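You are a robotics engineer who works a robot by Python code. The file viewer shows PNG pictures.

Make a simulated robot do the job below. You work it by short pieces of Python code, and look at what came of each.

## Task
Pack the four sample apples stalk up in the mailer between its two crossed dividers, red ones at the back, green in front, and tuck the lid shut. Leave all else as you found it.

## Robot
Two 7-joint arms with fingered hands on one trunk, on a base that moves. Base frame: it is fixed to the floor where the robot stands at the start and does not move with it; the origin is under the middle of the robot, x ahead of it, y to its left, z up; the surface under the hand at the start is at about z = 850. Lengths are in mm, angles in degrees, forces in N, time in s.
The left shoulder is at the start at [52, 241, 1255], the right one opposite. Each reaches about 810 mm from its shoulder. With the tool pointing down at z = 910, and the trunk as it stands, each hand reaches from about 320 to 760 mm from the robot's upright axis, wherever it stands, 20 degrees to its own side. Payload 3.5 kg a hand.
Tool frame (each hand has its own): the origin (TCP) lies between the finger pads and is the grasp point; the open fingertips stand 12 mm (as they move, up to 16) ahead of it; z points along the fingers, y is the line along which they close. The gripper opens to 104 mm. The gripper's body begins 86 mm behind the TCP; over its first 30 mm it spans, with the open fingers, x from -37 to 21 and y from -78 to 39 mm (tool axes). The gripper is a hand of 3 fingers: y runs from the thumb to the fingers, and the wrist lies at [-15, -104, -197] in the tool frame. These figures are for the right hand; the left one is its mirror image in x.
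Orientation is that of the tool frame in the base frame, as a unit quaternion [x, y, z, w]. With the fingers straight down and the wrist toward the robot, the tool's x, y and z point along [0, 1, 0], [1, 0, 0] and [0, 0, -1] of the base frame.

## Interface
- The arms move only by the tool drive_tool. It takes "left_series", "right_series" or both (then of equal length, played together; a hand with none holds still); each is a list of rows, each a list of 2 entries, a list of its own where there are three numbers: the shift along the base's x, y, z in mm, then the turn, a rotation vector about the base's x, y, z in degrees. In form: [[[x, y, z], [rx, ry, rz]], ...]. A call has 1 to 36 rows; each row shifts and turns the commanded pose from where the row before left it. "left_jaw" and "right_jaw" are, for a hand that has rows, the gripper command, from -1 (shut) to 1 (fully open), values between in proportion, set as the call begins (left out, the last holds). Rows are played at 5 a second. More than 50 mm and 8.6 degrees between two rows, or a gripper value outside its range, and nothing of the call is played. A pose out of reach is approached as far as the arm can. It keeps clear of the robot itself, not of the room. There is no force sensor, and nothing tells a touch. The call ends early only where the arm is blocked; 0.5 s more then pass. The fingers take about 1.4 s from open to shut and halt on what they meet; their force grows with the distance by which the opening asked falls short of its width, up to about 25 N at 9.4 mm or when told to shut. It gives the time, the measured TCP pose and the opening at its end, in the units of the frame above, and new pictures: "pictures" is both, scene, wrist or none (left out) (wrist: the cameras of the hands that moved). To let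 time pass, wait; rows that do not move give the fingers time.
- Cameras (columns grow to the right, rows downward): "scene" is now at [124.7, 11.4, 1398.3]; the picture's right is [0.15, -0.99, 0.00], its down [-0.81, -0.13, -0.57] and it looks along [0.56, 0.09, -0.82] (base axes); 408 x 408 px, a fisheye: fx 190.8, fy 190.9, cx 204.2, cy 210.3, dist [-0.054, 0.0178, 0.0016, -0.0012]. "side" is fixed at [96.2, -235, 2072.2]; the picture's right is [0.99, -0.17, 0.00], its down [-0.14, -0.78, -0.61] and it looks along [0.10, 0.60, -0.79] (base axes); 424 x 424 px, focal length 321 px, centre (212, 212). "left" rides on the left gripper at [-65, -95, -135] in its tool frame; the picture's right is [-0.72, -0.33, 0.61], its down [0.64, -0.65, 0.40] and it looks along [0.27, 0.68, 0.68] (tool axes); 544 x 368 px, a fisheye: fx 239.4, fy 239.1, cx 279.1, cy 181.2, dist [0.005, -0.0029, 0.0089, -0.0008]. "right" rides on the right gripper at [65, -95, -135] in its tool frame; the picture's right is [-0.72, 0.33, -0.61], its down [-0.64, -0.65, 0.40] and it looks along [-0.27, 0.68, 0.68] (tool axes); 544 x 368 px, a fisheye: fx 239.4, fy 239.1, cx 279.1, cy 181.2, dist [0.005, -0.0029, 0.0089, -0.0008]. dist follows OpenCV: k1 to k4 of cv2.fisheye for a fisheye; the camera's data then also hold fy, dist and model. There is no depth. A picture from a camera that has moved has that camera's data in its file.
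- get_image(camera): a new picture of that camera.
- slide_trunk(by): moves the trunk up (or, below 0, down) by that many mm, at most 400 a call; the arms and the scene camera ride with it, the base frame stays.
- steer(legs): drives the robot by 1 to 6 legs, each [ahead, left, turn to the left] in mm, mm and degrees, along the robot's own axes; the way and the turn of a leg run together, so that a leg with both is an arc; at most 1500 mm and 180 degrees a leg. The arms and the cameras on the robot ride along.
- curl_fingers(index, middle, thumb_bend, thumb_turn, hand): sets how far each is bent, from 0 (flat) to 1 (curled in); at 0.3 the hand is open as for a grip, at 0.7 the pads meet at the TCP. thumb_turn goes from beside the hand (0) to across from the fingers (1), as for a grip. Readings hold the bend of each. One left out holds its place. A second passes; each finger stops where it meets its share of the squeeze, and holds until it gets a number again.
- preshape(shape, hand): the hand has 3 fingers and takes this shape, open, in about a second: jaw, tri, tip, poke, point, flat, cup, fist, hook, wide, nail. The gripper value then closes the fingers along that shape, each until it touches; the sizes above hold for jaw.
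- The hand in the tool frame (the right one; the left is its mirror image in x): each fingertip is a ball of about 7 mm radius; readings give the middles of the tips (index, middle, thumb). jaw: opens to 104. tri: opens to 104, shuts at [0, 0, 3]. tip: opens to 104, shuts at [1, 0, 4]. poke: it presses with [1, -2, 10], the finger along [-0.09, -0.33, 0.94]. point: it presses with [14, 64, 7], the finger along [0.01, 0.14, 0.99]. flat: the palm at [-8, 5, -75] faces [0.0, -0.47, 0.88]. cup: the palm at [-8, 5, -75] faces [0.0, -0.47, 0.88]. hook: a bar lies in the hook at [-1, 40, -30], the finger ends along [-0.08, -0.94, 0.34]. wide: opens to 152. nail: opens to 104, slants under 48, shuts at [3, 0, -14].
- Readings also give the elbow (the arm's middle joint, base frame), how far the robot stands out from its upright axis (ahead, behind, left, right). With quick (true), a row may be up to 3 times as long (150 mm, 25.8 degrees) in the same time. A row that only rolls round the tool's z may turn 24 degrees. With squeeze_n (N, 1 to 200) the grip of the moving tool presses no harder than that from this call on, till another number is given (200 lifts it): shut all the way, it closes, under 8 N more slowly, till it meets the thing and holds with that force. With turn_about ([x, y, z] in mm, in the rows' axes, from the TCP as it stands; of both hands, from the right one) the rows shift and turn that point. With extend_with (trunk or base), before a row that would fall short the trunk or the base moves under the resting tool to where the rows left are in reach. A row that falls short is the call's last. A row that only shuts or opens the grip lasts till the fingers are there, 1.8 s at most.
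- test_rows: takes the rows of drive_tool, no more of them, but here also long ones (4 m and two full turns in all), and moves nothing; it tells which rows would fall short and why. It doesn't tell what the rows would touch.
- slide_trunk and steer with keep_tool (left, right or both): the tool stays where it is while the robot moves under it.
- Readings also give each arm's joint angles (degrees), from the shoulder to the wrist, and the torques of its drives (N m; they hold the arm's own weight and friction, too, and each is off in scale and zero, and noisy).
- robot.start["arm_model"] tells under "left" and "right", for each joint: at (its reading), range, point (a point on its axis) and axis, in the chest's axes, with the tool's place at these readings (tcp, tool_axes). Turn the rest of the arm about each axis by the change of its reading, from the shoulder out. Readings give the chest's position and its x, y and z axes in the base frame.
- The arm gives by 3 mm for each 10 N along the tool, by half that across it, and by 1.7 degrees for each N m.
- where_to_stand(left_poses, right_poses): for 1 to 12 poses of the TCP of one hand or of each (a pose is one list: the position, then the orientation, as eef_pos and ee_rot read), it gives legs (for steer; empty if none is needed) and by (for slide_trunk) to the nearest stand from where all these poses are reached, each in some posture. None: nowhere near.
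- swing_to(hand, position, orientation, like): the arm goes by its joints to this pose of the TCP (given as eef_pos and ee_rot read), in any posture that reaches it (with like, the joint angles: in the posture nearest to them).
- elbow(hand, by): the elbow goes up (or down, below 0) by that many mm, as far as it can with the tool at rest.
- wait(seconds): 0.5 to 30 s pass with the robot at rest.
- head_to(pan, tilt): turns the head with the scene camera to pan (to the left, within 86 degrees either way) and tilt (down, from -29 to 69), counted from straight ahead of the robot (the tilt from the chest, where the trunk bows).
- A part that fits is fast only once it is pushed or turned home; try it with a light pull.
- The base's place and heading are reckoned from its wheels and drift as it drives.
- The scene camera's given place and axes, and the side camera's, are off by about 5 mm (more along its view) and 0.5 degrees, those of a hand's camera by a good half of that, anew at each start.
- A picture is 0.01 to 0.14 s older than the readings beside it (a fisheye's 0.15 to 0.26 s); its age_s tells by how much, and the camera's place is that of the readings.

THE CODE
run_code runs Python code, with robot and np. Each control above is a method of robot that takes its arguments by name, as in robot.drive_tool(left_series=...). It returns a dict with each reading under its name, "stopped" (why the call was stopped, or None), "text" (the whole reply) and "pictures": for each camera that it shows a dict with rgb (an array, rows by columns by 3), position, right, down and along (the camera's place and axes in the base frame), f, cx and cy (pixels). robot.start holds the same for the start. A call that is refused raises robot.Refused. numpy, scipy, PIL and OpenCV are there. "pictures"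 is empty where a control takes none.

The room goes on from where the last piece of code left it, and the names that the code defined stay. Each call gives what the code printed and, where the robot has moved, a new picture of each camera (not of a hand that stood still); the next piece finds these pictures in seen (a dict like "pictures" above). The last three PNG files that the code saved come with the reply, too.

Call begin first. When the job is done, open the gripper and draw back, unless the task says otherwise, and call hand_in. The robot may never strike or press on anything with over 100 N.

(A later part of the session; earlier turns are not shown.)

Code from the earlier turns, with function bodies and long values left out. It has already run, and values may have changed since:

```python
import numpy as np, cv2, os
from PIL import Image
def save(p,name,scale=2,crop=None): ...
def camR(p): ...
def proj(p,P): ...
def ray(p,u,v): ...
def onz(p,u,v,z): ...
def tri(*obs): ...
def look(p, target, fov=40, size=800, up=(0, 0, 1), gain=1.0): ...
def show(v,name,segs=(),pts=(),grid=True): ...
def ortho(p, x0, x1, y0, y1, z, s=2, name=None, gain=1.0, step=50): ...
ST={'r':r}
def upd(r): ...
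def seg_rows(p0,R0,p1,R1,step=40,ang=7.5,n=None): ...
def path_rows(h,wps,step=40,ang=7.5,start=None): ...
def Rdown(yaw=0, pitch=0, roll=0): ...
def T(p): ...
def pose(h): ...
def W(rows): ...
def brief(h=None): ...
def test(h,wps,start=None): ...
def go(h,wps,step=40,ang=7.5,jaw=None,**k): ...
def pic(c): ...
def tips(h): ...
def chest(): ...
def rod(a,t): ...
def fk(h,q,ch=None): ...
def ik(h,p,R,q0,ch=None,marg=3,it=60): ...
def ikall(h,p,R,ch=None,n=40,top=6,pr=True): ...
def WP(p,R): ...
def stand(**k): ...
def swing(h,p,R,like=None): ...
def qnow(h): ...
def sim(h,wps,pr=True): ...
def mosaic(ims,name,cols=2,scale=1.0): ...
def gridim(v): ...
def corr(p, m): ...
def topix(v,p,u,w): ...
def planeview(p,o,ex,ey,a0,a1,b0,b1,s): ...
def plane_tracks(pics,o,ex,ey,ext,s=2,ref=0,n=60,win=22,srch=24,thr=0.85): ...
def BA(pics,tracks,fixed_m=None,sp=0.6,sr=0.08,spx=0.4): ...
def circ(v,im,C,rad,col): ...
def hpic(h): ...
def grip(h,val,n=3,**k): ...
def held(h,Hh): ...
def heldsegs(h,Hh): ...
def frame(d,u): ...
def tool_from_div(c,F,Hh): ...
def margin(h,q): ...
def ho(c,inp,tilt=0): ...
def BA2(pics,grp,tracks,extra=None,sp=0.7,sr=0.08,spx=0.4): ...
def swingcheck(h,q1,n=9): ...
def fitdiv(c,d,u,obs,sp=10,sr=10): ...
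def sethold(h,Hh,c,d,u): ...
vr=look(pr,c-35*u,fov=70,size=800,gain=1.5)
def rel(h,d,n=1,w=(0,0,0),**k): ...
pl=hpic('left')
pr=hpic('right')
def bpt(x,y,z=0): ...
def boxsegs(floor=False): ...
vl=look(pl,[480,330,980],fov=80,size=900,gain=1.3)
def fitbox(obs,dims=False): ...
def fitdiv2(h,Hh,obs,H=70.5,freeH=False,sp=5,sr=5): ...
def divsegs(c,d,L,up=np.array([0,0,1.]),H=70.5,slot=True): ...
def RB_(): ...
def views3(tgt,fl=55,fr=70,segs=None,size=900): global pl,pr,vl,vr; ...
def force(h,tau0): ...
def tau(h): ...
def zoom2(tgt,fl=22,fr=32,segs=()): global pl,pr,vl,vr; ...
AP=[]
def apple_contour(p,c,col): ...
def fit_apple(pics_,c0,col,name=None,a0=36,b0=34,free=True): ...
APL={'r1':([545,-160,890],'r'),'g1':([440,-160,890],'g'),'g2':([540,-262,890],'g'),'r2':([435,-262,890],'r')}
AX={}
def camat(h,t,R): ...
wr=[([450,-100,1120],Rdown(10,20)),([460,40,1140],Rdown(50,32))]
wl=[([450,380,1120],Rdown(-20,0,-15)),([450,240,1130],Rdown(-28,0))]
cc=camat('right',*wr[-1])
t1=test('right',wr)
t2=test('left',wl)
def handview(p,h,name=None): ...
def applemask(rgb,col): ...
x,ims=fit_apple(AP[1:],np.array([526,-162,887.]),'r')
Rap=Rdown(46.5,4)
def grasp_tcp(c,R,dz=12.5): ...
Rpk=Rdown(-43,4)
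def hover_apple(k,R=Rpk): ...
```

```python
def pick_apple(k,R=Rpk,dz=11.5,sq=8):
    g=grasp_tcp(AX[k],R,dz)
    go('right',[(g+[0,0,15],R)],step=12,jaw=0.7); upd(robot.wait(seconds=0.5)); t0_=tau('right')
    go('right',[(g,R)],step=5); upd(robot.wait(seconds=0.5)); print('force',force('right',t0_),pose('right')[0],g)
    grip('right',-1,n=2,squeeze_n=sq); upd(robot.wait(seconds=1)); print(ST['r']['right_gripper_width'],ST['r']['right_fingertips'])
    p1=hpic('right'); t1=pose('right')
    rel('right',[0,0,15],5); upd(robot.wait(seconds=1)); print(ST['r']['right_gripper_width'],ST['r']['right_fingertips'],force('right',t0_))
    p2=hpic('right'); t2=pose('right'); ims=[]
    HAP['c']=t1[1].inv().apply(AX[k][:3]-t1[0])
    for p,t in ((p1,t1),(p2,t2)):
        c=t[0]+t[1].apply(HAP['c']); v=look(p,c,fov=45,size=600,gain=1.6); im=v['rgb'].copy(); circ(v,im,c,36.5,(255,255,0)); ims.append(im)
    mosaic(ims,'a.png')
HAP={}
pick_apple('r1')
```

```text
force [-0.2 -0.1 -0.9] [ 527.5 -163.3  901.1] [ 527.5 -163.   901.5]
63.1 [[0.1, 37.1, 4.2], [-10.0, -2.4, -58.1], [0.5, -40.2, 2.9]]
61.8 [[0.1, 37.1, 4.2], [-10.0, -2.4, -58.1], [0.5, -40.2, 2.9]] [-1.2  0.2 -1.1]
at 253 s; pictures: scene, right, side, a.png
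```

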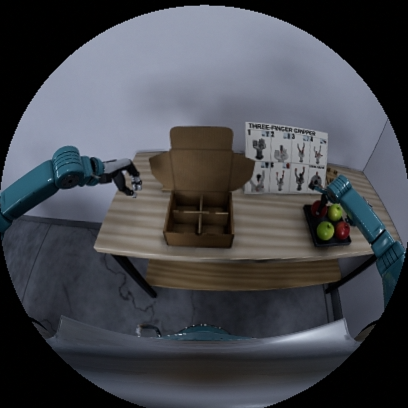

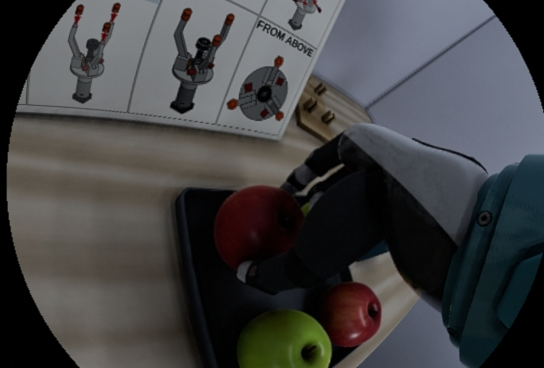

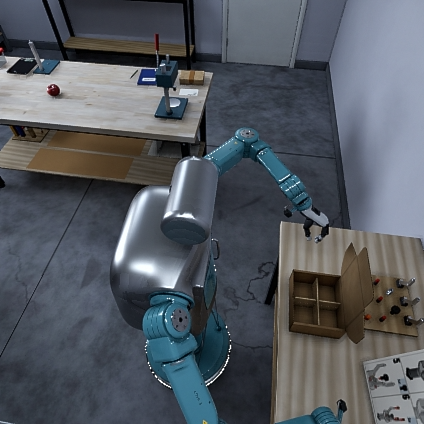

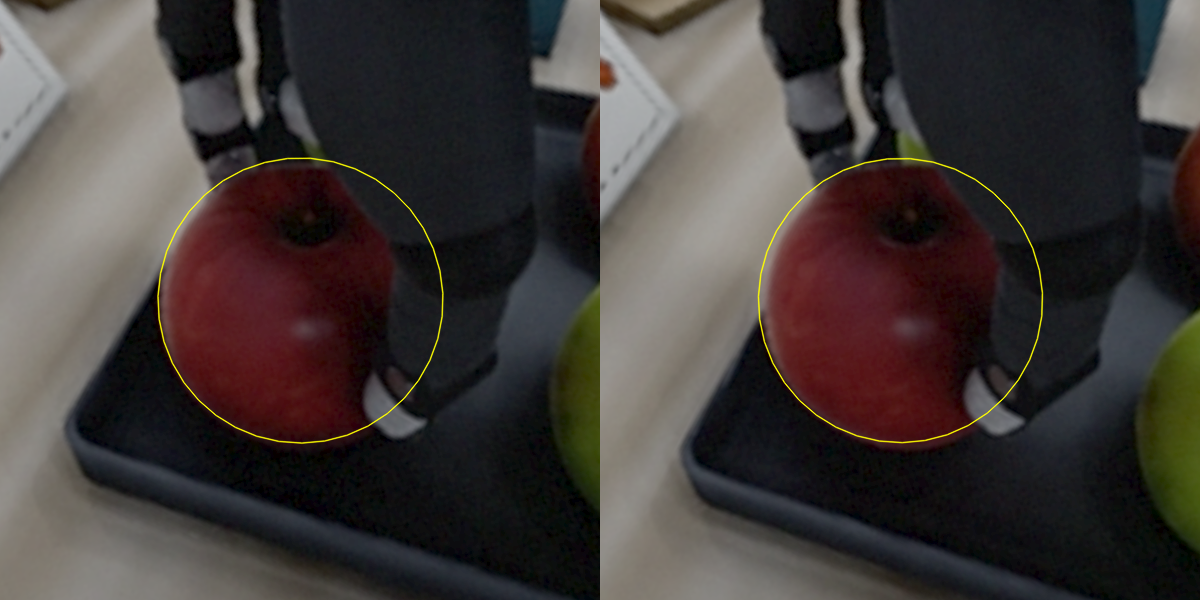

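```python
def tipmid(): 
    tp=np.array(ST['r']['right_fingertips']); return (tp[0]+tp[2])/2
def carry(cx,cy,R=Rap):
    t,R0=pose('right'); m=tipmid()
    g=bpt(cx,cy); g[2]=0; g=g-R.apply(m)*[1,1,0]
    wp=[(t+[0,0,50],R0,12),([450,-100,1030],Rdown(-10,4)),([440,100,1040],Rdown(30,4)),([450,g[1],1030],R),([g[0],g[1],1010],R,15),([g[0],g[1],995],R,8)]
    t=test('right',wp)
    if 'every row' not in t['text']: return
    go('right',wp,step=25,ang=6); upd(robot.wait(seconds=0.5)); brief('right'); print(ST['r']['right_fingertips'],g)
    applecheck(cx,cy)
def crosssegs():
    return [(bpt(1.3-81.7,0.4,-10.6),bpt(1.3+81.7,0.4,-10.6)),(bpt(1.3,0.4-91.6,-10.6),bpt(1.3,0.4+91.6,-10.6))]
def applecheck(cx,cy):
    global pl,pr,vl,vr
    t,R=pose('right'); c=t+R.apply(HAP['c']); tg=(c+bpt(cx,cy,-10))/2
    pl=hpic('left'); pr=hpic('right')
    vl=look(pl,tg,fov=50,size=750,gain=1.5); vr=look(pr,tg,fov=70,size=750,gain=1.8)
    ims=[]
    for v in (vl,vr):
        v2=dict(v); v2['rgb']=v['rgb'].copy(); circ(v,v2['rgb'],c,36.5,(255,255,0)); show(v2,'tmp.png',segs=boxsegs()+crosssegs(),grid=False); ims.append(np.array(Image.open('tmp.png'))); os.remove('tmp.png')
    mosaic(ims,'a.png')
carry(45,50)
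```

```text
every row is in reach
right fingertips at the last pose, as now bent (base frame): [[649.0, 216.0, 994.0], [616.0, 187.0, 1053.0], [582.0, 178.0, 989.0]]
err [-2.5  0.1  1.4]
right [531.9 368.2 996.3] y [0.684, 0.727, 0.068] z [0.048, 0.048, -0.998] w 61.6 q [68.7, 6.7, -62.2, 73.0, 50.2, -62.7, 10.1] elb [ 286.    55.1 1135.2]
t 262.5 base [-39.7 306.3] 0.0 chest [  -7.9  308.4 1261.4]
[[-1.0, 36.8, 4.2], [-10.0, -2.4, -58.1], [-0.5, -38.7, 3.3]] [534.2 368.4   0. ]
at 262 s; pictures: scene, right, side, a.png
```

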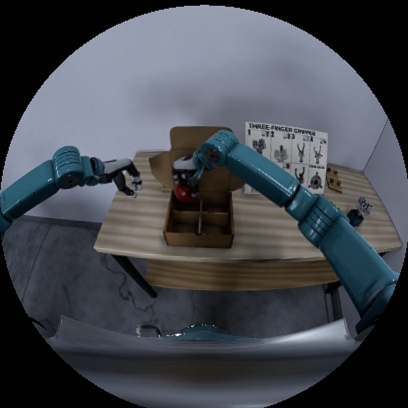

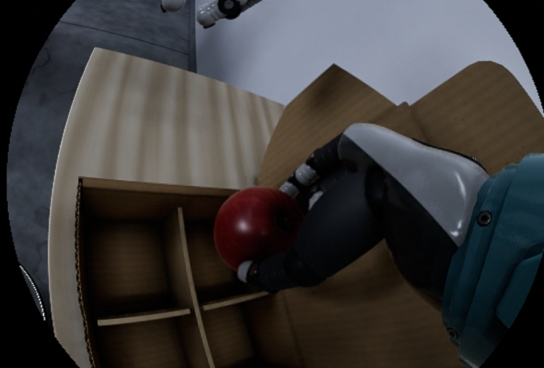

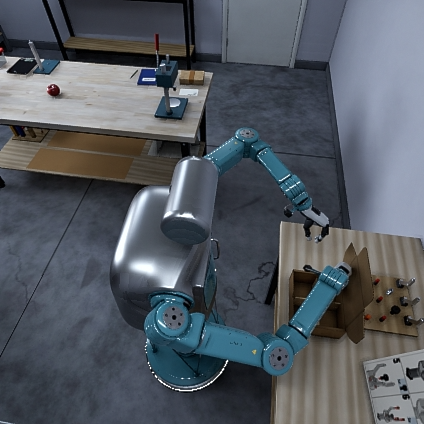

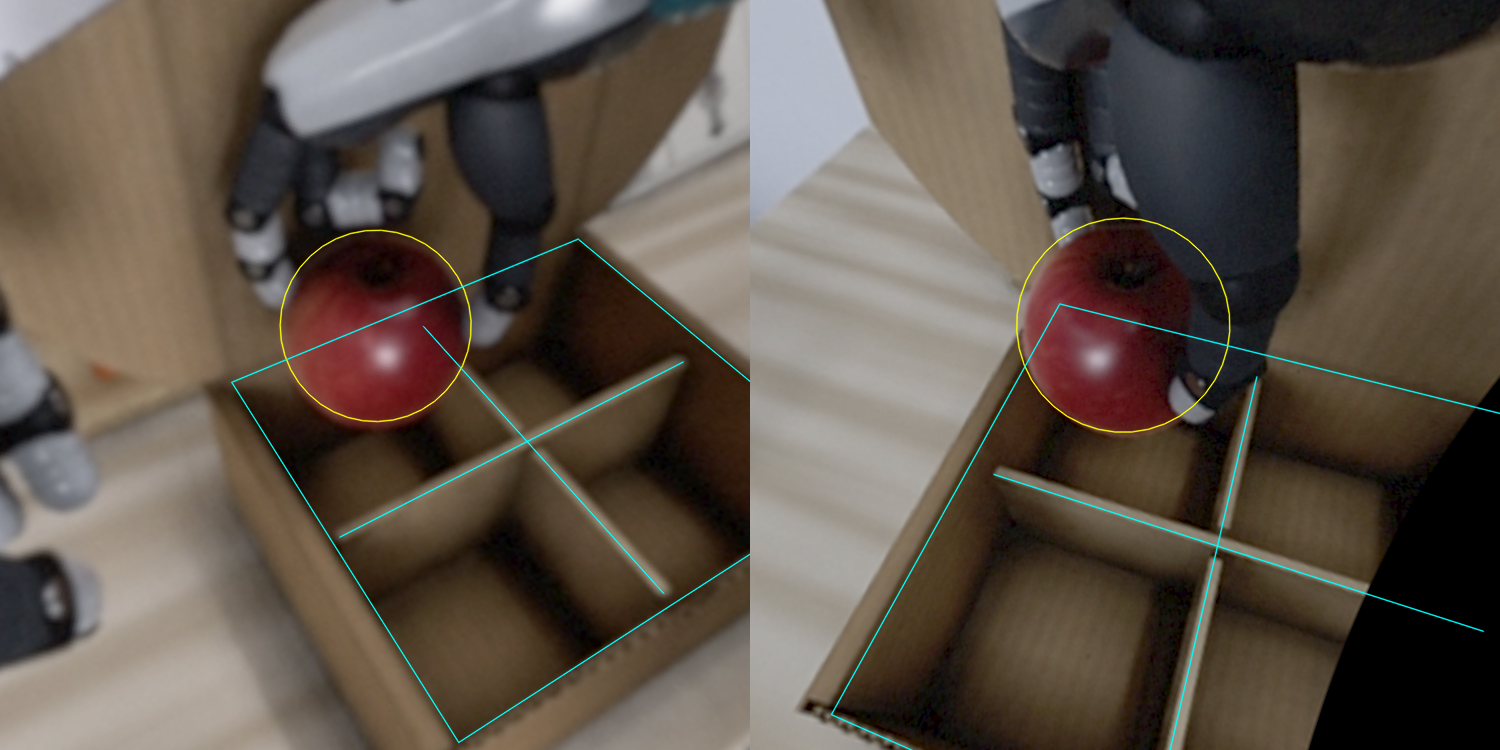

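```python
def lower_apple(zend=899,fmax=3.0):
    t0_=tau('right')
    while True:
        z=pose('right')[0][2]
        if z<zend: break
        st=15 if z>965 else (6 if z>910 else 2)
        rel('right',[0,0,-st],max(1,int(st/3))); upd(robot.wait(seconds=0.5)); f=force('right',t0_); print(pose('right')[0],f)
        if st==15: t0_=tau('right')
        if f[2]>(fmax if z>910 else 1.8) or np.hypot(f[0],f[1])>4: break
rel('right',[2,0,0],1); lower_apple(); applecheck(45,50); print(ST['r']['right_fingertips'])
```

```text
[534.5 368.  980.6] [ 1.8  0.7 -0.5]
[535.2 366.9 966.3] [-1.4 -0.2  0.4]
[536.  366.7 949.9] [ 1.   0.2 -0.3]
[534.9 367.2 944.4] [-0.1 -0.5  0.4]
[536.1 366.3 939. ] [ 0.5 -0.2 -0.8]
[535.2 367.7 933.5] [ 0.2  0.1 -0.2]
[535.  368.3 926.4] [-0.3 -0.6  0.3]
[535.5 368.1 920.5] [1.  0.  0.1]
[534.5 367.6 914.2] [ 0.8 -0.1 -0.3]
[534.2 367.5 907.8] [ 1.1  0.2 -0.4]
[533.8 367.7 906. ] [ 0.3 -0.8  0.5]
[534.3 367.9 904.3] [ 0.7 -0.4 -0.3]
[535.8 366.4 903.5] [-0.3 -0.7  1.7]
[535.9 366.5 903.2] [-0.7 -1.5  4.3]
[[0.7, 37.4, 4.2], [-10.0, -2.4, -58.1], [-0.2, -39.0, 3.2]]
at 281 s; pictures: scene, right, side, a.png
```

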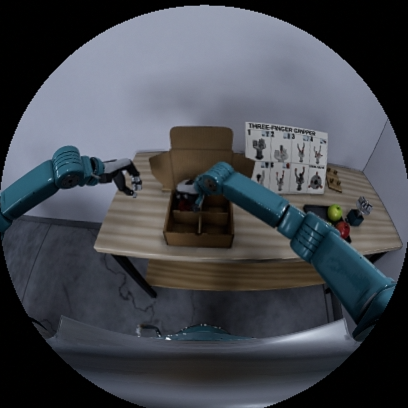

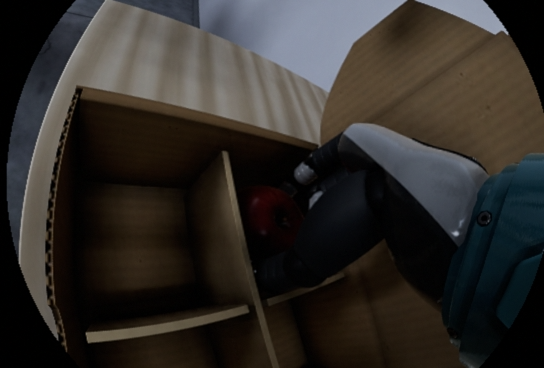

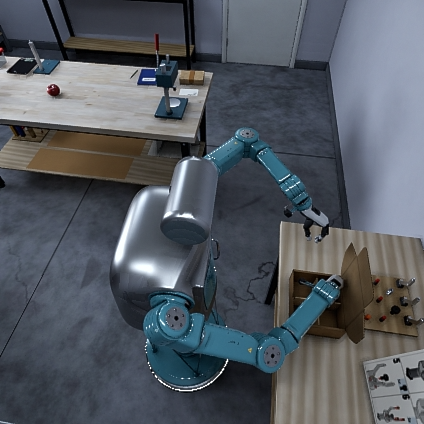

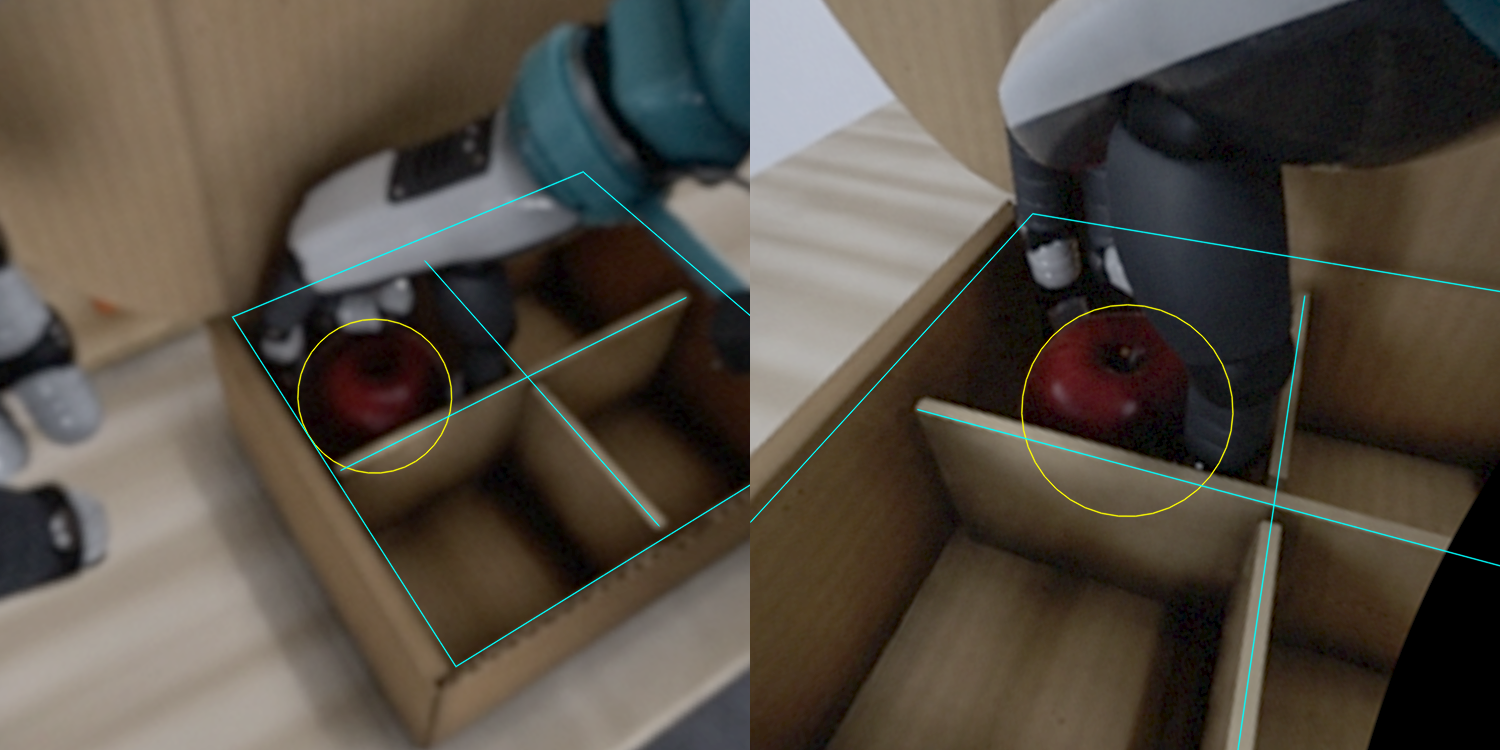

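```python
def release_apple(w=74):
    rel('right',[0,0,1.5],1); grip('right',-1+2*w/104,n=3); upd(robot.wait(seconds=0.5)); print(ST['r']['right_gripper_width'],ST['r']['right_fingertips'])
    t0_=tau('right'); rel('right',[0,0,15],5); upd(robot.wait(seconds=0.5)); print(force('right',t0_))
    rel('right',[0,0,45],6); t,R=pose('right'); go('right',[([min(t[0],500),t[1],1010],R,15),([450,230,1040],Rdown(30,4))],step=25); upd(robot.wait(seconds=0.5))
    boxview()
def boxview():
    global pl,pr,vl,vr
    pl=hpic('left'); pr=hpic('right'); ims=[]
    for p,fov in ((pl,55),(pr,65)):
        v=look(p,bpt(0,0,-15),fov=fov,size=750,gain=1.8); show(v,'tmp.png',segs=boxsegs()+crosssegs(),grid=False); ims.append(np.array(Image.open('tmp.png'))); os.remove('tmp.png')
    mosaic(ims,'a.png')
release_apple()
```

```text
74.7 [[0.9, 44.6, 4.4], [-9.5, -2.2, -47.4], [0.3, -44.3, 2.5]]
[-0.9 -0.5 -0.1]
at 290 s; pictures: scene, right, side, a.png
```

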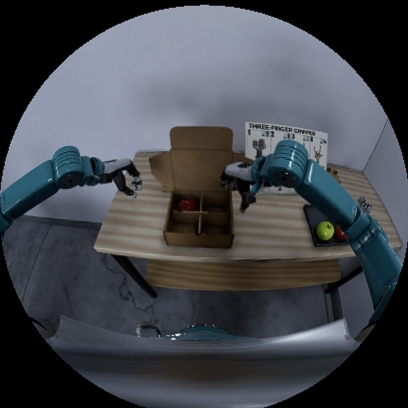

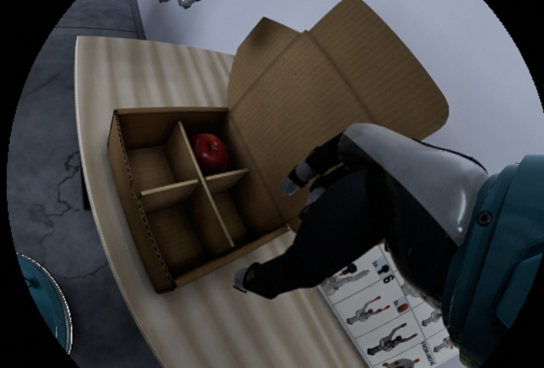

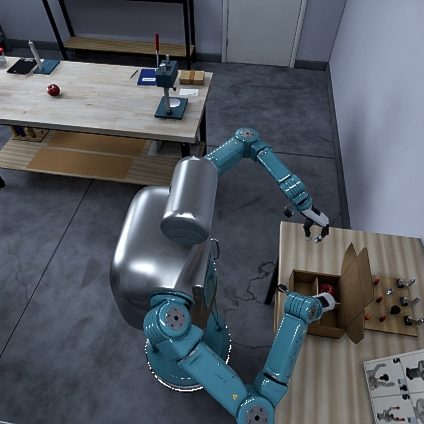

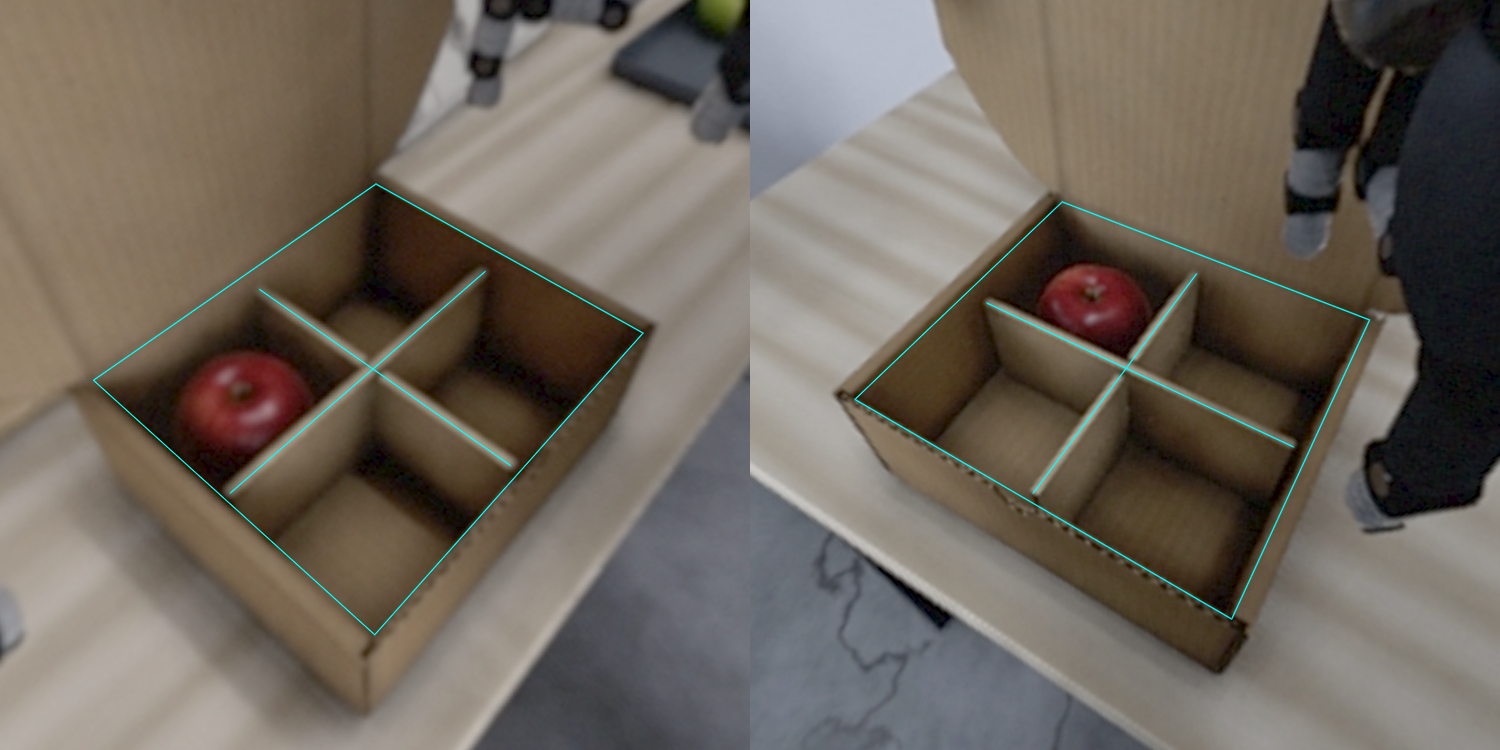

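```python
hover_apple('r2')
```

```text
q [48, 80, -38, 113, 64, -62, 33] e 0.0 elb [  77.5 -225.9 1224.1] wrist [ 332.1 -115.2 1259.5]
  q [40, 86, -43, 102, 47, -64, 69] e 0.0 elb [  53.6 -231.5 1238.1] wrist [ 327.9 -188.6 1202. ]
  q [36, 83, -46, 99, 41, -59, 73] e 0.1 elb [  59.3 -229.  1221.6] wrist [ 327.9 -188.6 1154.1]
  q [32, 78, -49, 94, 34, -53, 78] e 0.1 elb [  68.7 -222.1 1192.5] wrist [ 327.9 -188.6 1092.1]
every row is in reach
right fingertips at the last pose, as now bent (base frame): [[354.0, -407.0, 902.0], [320.0, -369.0, 950.0], [308.0, -331.0, 897.0]]
err [-1.9 -1.  -0.5]
err [ 2.6  0.4 -0.9]
right [ 426.8 -257.3  963.7] y [0.729, -0.681, 0.069] z [0.052, -0.045, -0.998] w 94.7 q [34.8, 82.4, -43.7, 98.7, 41.4, -59.4, 72.6] elb [  60.9 -231.9 1218.4]
t 295.9 base [-39.7 306.3] 0.0 chest [  -7.9  308.4 1261. ]
[ 425.3 -257.8  883.3   37.3   35.2] [ 424.9 -257.7  886.6   36.4   33.5]
at 296 s; pictures: scene, right, side, a.png, b.png
```

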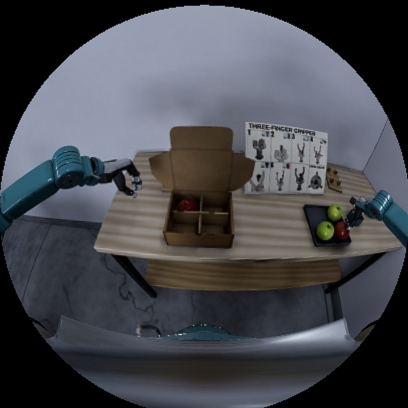

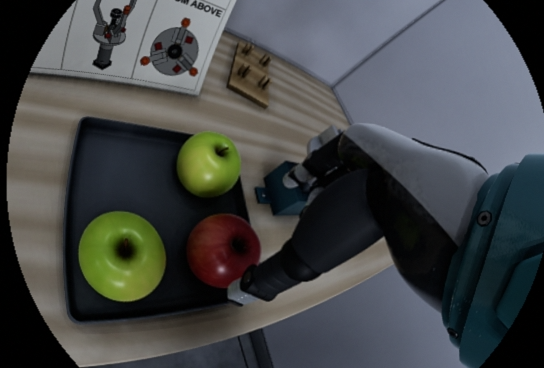

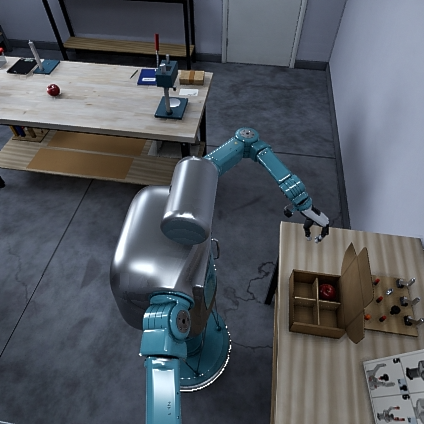

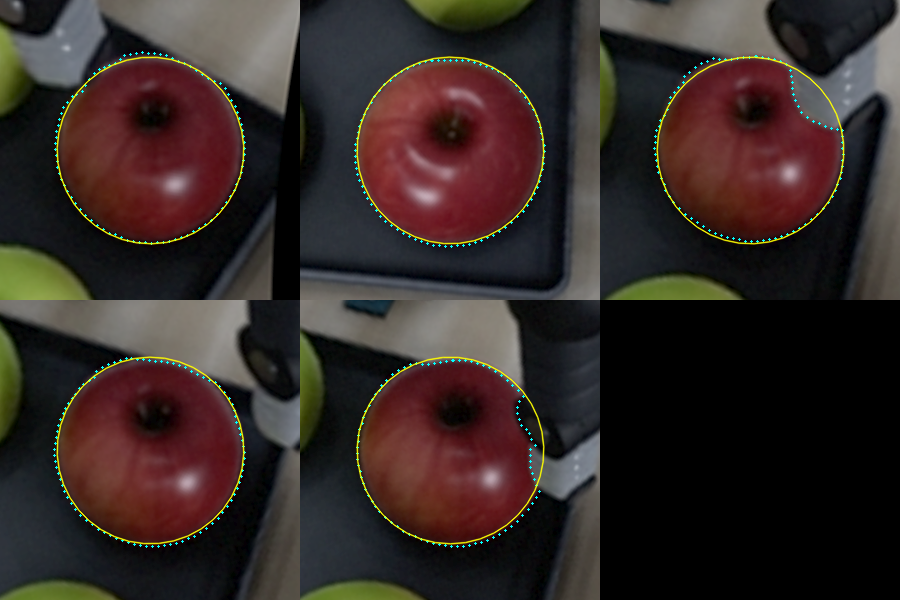

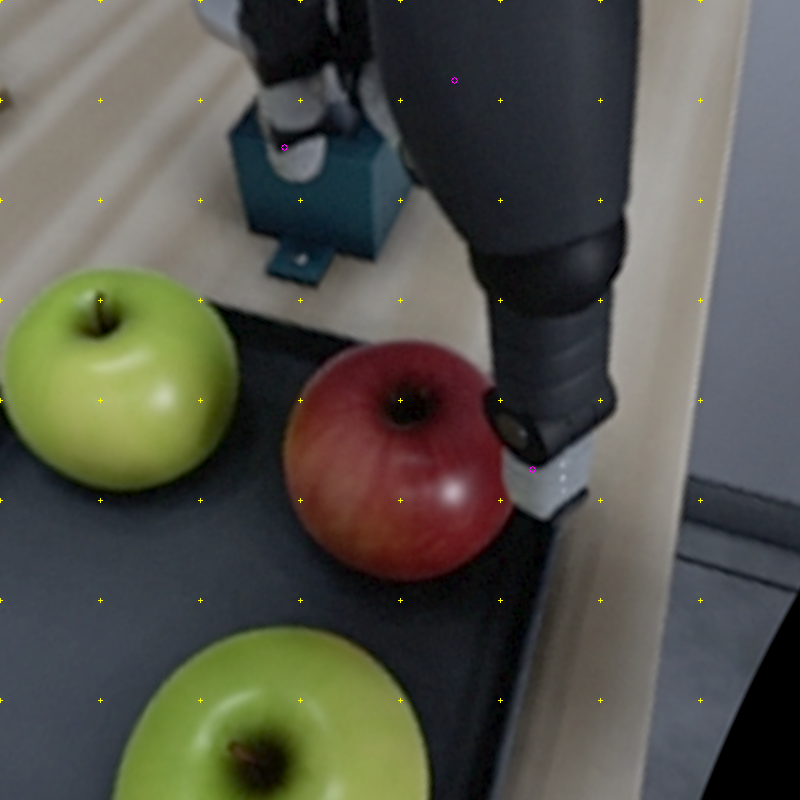

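```python
pick_apple('r2',dz=10.5)
```

```text
force [-1.4 -0.2  0.9] [ 426.  -256.5  900.5] [ 424.8 -258.   900.5]
65.6 [[0.0, 38.7, 4.2], [-9.2, -3.4, -58.5], [-0.8, -41.1, 3.3]]
65.6 [[0.7, 37.2, 3.3], [-9.2, -3.4, -58.5], [-0.8, -41.1, 3.3]] [-1.4 -0.1  0.6]
at 305 s; pictures: scene, right, side, a.png
```

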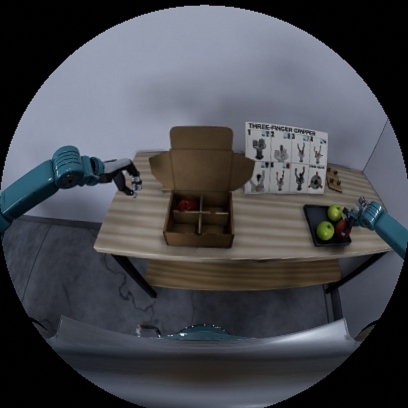

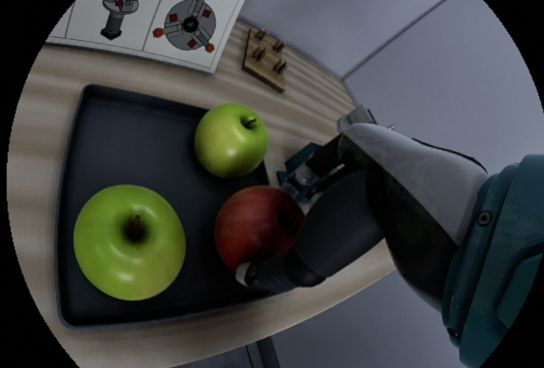

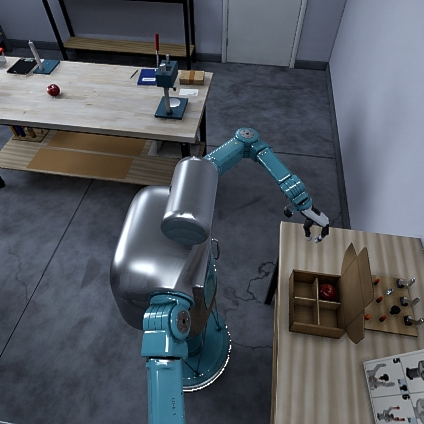

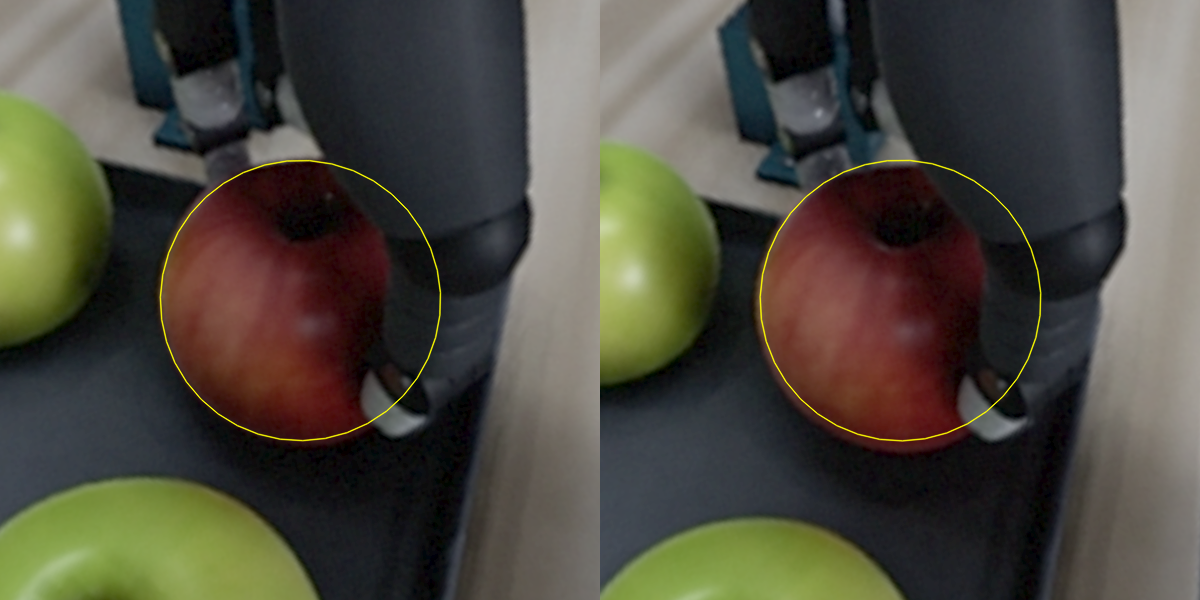

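```python
def holdcheck(col):
    p=hpic('right'); t,R=p['tool']; c=t+R.apply(HAP['c']); v=look(p,c,fov=45,size=300); m=applemask(v['rgb'],col)
    n,lab,st,cen=cv2.connectedComponentsWithStats(m); l=lab[160,120]; return st[l,4],cen[l].round(1)
a=holdcheck('r'); upd(robot.wait(seconds=3)); b=holdcheck('r'); print(a,b)
if np.linalg.norm(a[1]-b[1])<3: carry(45,-49)
```

```text
(np.int32(11208), array([132.4, 160.6])) (np.int32(11498), array([134.4, 160.3]))
every row is in reach
right fingertips at the last pose, as now bent (base frame): [[618.0, 124.0, 993.0], [585.0, 95.0, 1052.0], [551.0, 86.0, 988.0]]
right [530.4 270.9 992.8] y [0.688, 0.722, 0.074] z [0.053, 0.051, -0.997] w 62.2 q [65.1, 22.3, -59.0, 85.0, 56.3, -63.0, 5.3] elb [ 271.4  -26.2 1127.3]
t 316.4 base [-39.7 306.3] 0.0 chest [  -8.3  308.1 1262.3]
[[0.7, 37.2, 3.3], [-8.3, -2.3, -58.1], [-0.8, -41.1, 3.3]] [530.2 270.    0. ]
at 316 s; pictures: scene, right, side, a.png
```

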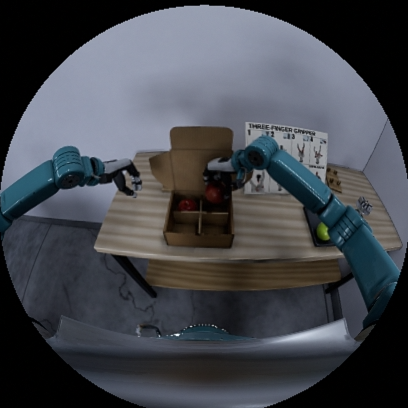

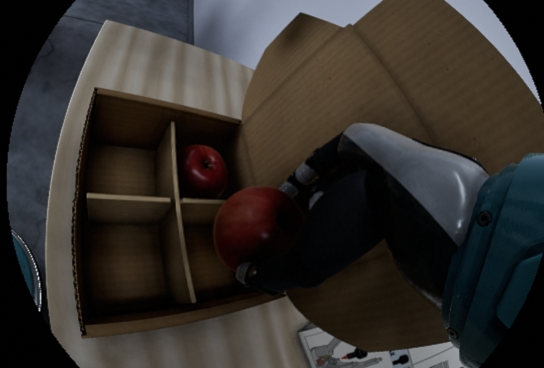

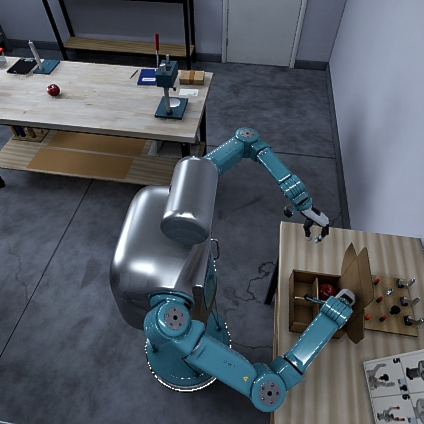

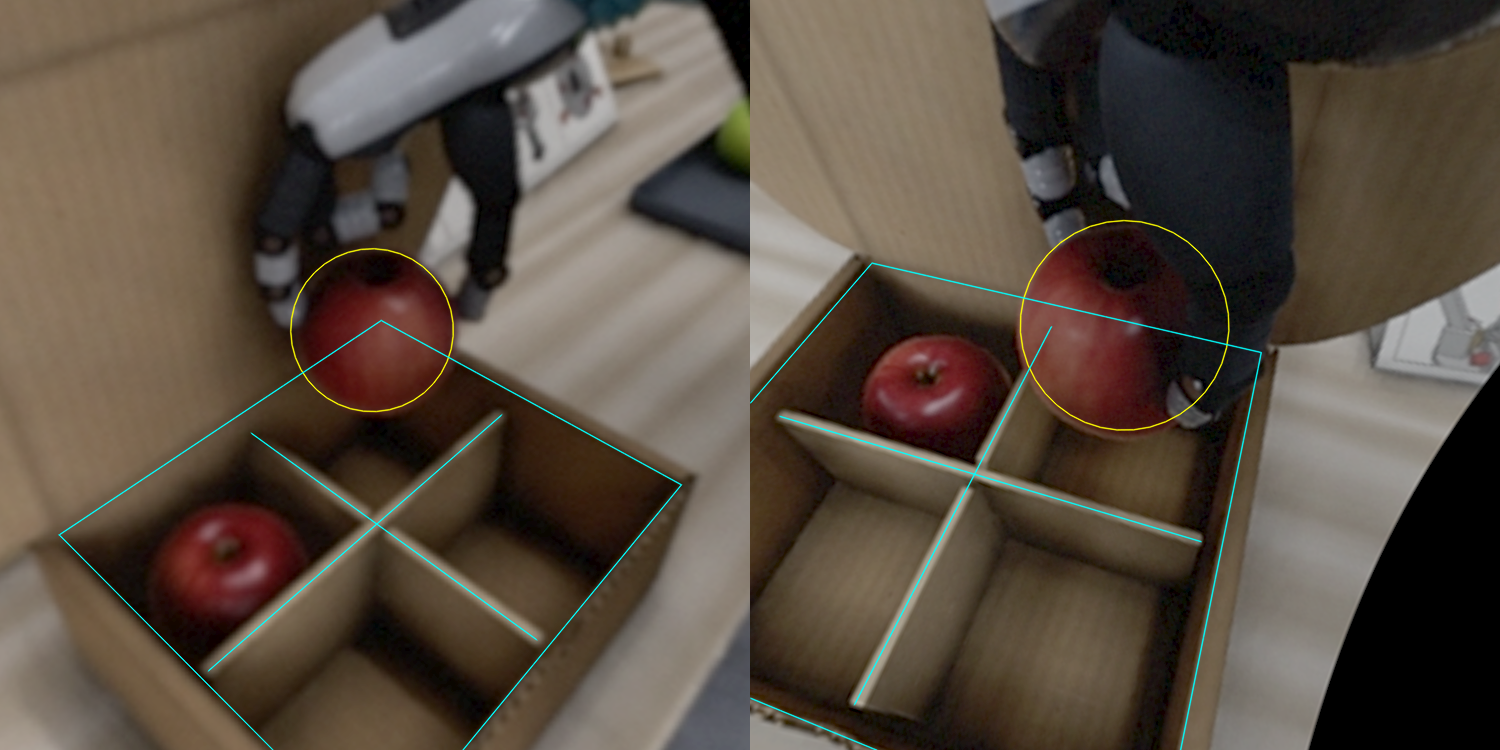

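```python
rel('right',[0.5,-0.7,0],1); lower_apple(zend=897); applecheck(45,-49); print(ST['r']['right_fingertips'])
```

```text
[532.4 268.5 979.8] [-0.6  0.2 -0.2]
[532.  268.3 964.3] [ 0.6 -0.5 -0.7]
[531.8 269.2 958.2] [0.6 0.7 0.4]
[531.  269.7 951.6] [ 1.4  0.9 -0.3]
[532.2 269.3 944.9] [ 1.9  1.7 -1.3]
[532.  269.1 939.1] [ 0.3 -0.3  1. ]
[532.1 271.3 933.8] [ 2.6  1.3 -0.7]
[531.5 270.8 928.5] [-0.5 -0.   0.7]
[531.  269.3 921.8] [ 1.3  0.7 -0. ]
[531.  269.1 914.9] [ 0.9  0.7 -0.1]
[531.7 270.7 909.9] [ 1.4  1.2 -0.4]
[531.3 270.3 907.5] [ 1.5  0.4 -0.2]
[529.9 268.7 905.3] [-0.2  0.2  1.8]
[[0.7, 37.2, 3.3], [-8.3, -2.3, -58.1], [-0.8, -41.1, 3.3]]
at 333 s; pictures: scene, right, side, a.png
```

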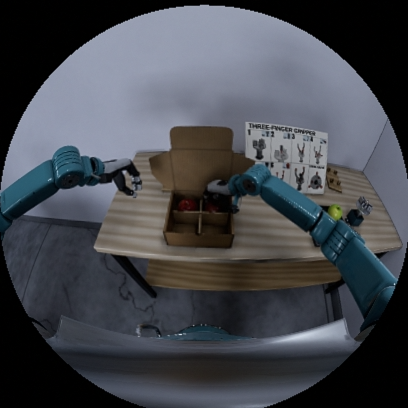

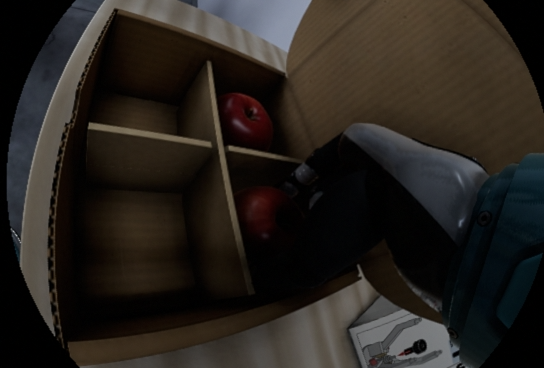

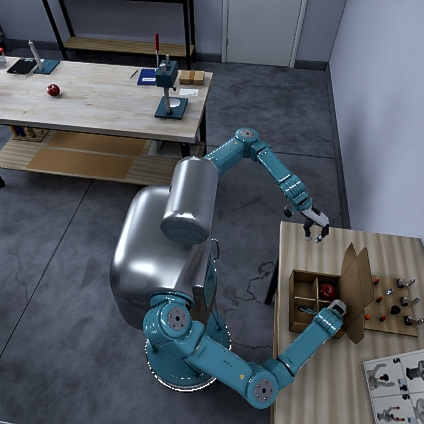

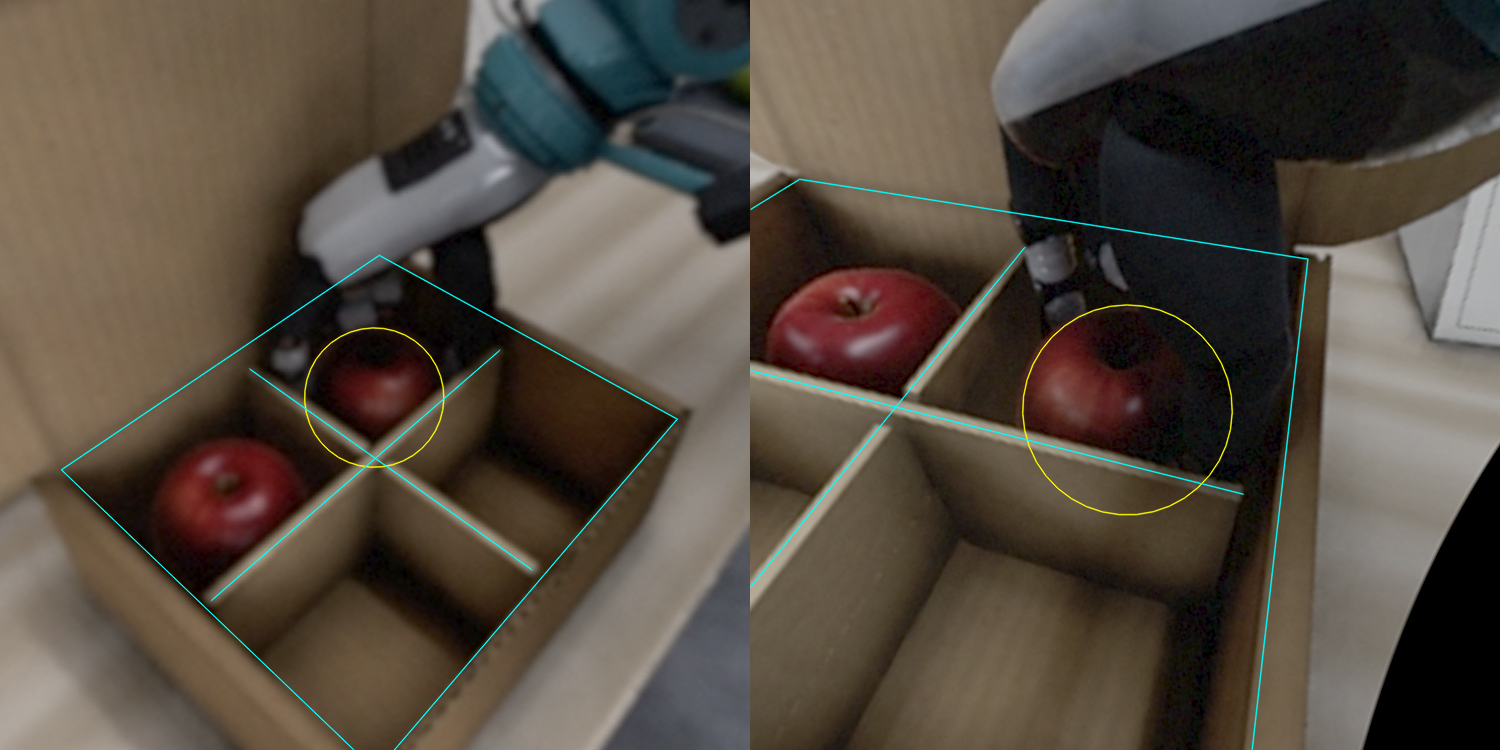

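```python
t0_=tau('right'); rel('right',[0,0,-2],1); upd(robot.wait(seconds=0.5)); f=force('right',t0_); print(pose('right')[0],f)
if f[2]>1: release_apple(75)
```

```text
[531.2 269.5 903.1] [ 0.1 -0.5 -0.6]
at 335 s; pictures: scene, side
```

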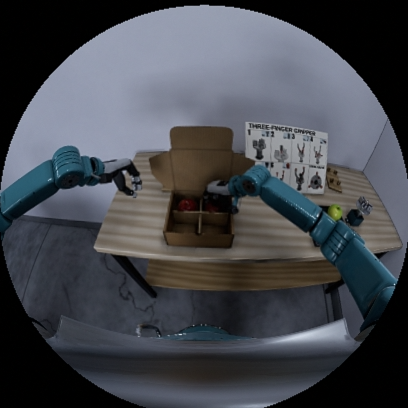

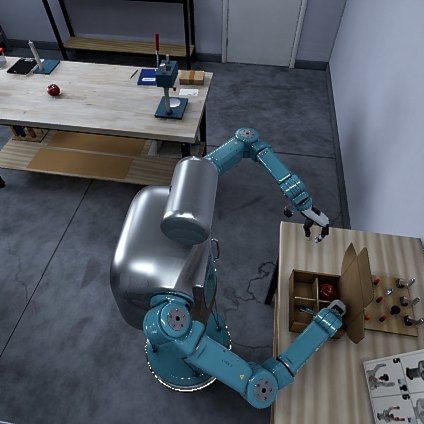

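```python
def seat(n=4):
    for i in range(n):
        rel('right',[0,0,-1.5],1); upd(robot.wait(seconds=0.5)); f=force('right',t0_); print(pose('right')[0],f)
        if f[2]>2.2: return True
    return False
if seat(): release_apple(75)
```

```text
[530.3 269.3 904.6] [ 0.9 -0.1 -1.3]
[530.  269.6 903.6] [0.7 0.3 0.9]
[530.2 269.7 903.2] [ 0.2 -0.4  3.6]
74.9 [[0.1, 44.0, 3.8], [-9.2, -4.5, -47.3], [0.6, -46.4, 2.7]]
[-0.6 -0.   1. ]
err [ 1.1 -2.2 -0.6]
at 346 s; pictures: scene, right, side, a.png
```

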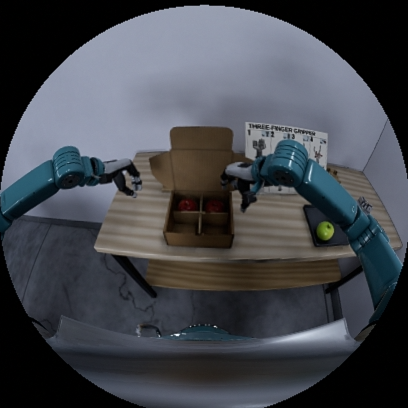

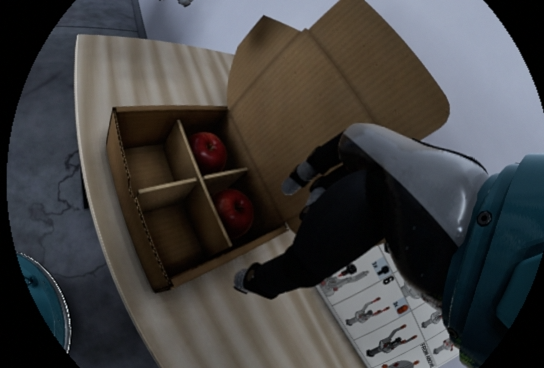

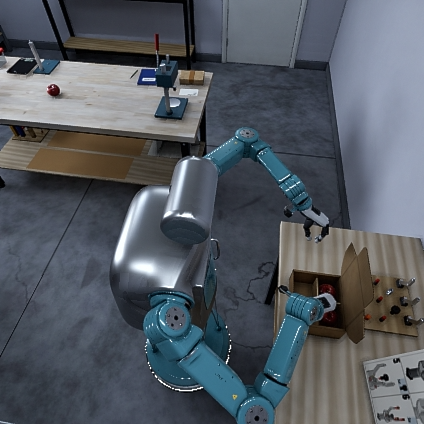

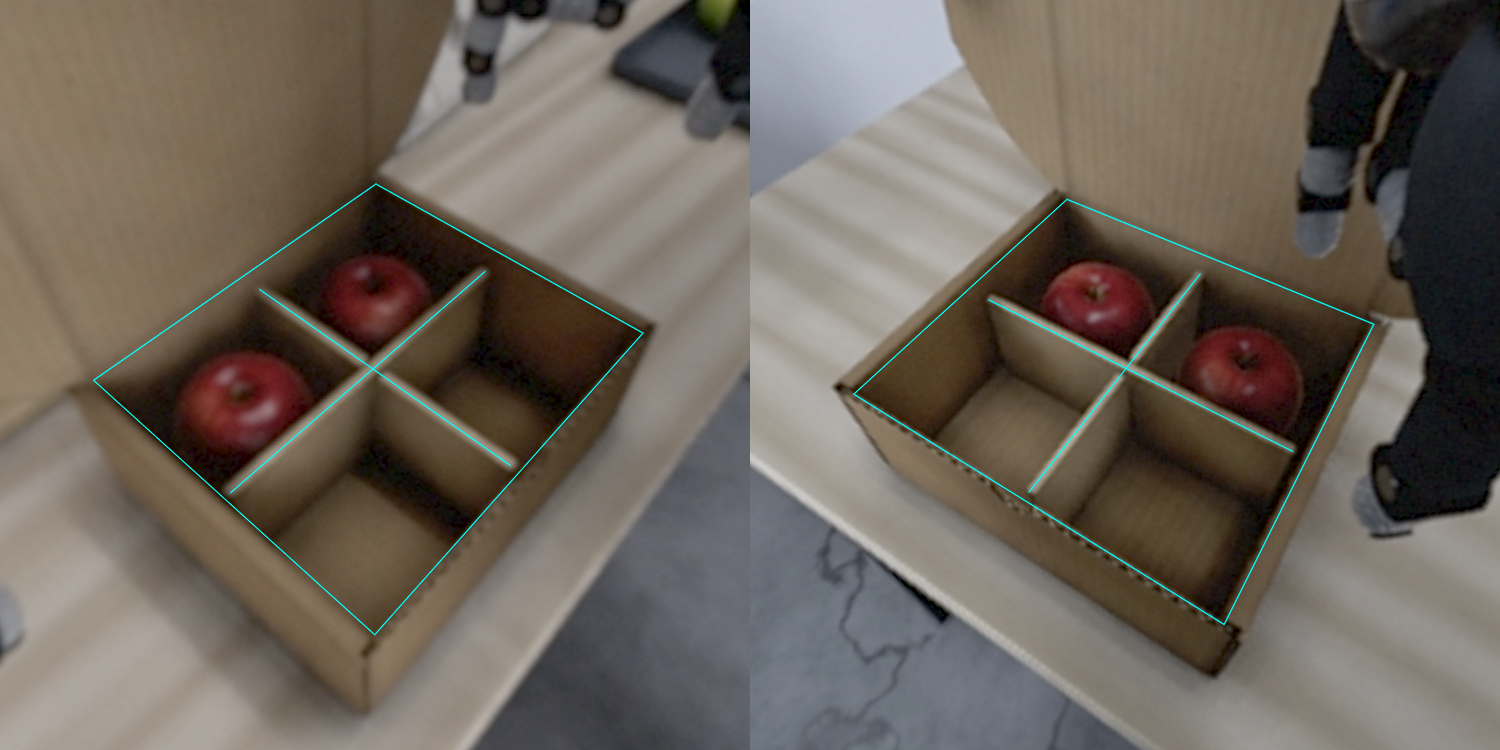

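```python
old=AX['g1'].copy(); hover_apple('g1')
os.rename('a.png','h.png')
if np.linalg.norm(old[:2]-AX['g1'][:2])<3: pick_apple('g1',dz=10.5)
```

```text
q [49, 80, -39, 113, 64, -62, 33] e 0.0 elb [  77.2 -225.4 1224.8] wrist [ 332.1 -115.2 1259.5]
  q [43, 77, -43, 114, 39, -81, 79] e 0.0 elb [  83.2 -220.6 1203.8] wrist [ 332.1  -92.5 1202.1]
  q [39, 75, -46, 112, 33, -76, 82] e 0.1 elb [  83.7 -217.  1188.5] wrist [ 332.   -92.5 1154.1]
  q [34, 70, -49, 106, 26, -70, 86] e 0.1 elb [  87.2 -208.4 1162.8] wrist [ 332.   -92.5 1092.1]
every row is in reach
right fingertips at the last pose, as now bent (base frame): [[386.0, -315.0, 901.0], [352.0, -275.0, 948.0], [341.0, -237.0, 896.0]]
err [-2.   1.5  0.5]
right [ 430.  -161.7  964.4] y [0.728, -0.682, 0.071] z [0.053, -0.047, -0.997] w 95.6 q [39.5, 74.5, -46.9, 111.5, 33.0, -76.3, 82.9] elb [  86.2 -219.4 1188.4]
t 351.4 base [-39.7 306.3] 0.0 chest [  -9.1  308.6 1262.7]
[ 428.8 -161.5  885.2   37.5   34.8] [ 429.1 -161.6  886.4   37.    34.9]
err [-1.1 -2.2  0.1]
force [-1.1  0.9  0. ] [ 427.4 -163.9  900.6] [ 428.3 -161.7  900.5]
62.2 [[0.4, 38.2, 3.6], [-9.4, -2.7, -58.8], [-0.2, -39.0, 2.5]]
62.2 [[0.4, 38.2, 3.6], [-9.4, -2.7, -58.8], [0.2, -38.3, 3.0]] [-1.  -0.  -0.5]
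at 360 s; pictures: scene, right, side, h.png, b.png, a.png
```

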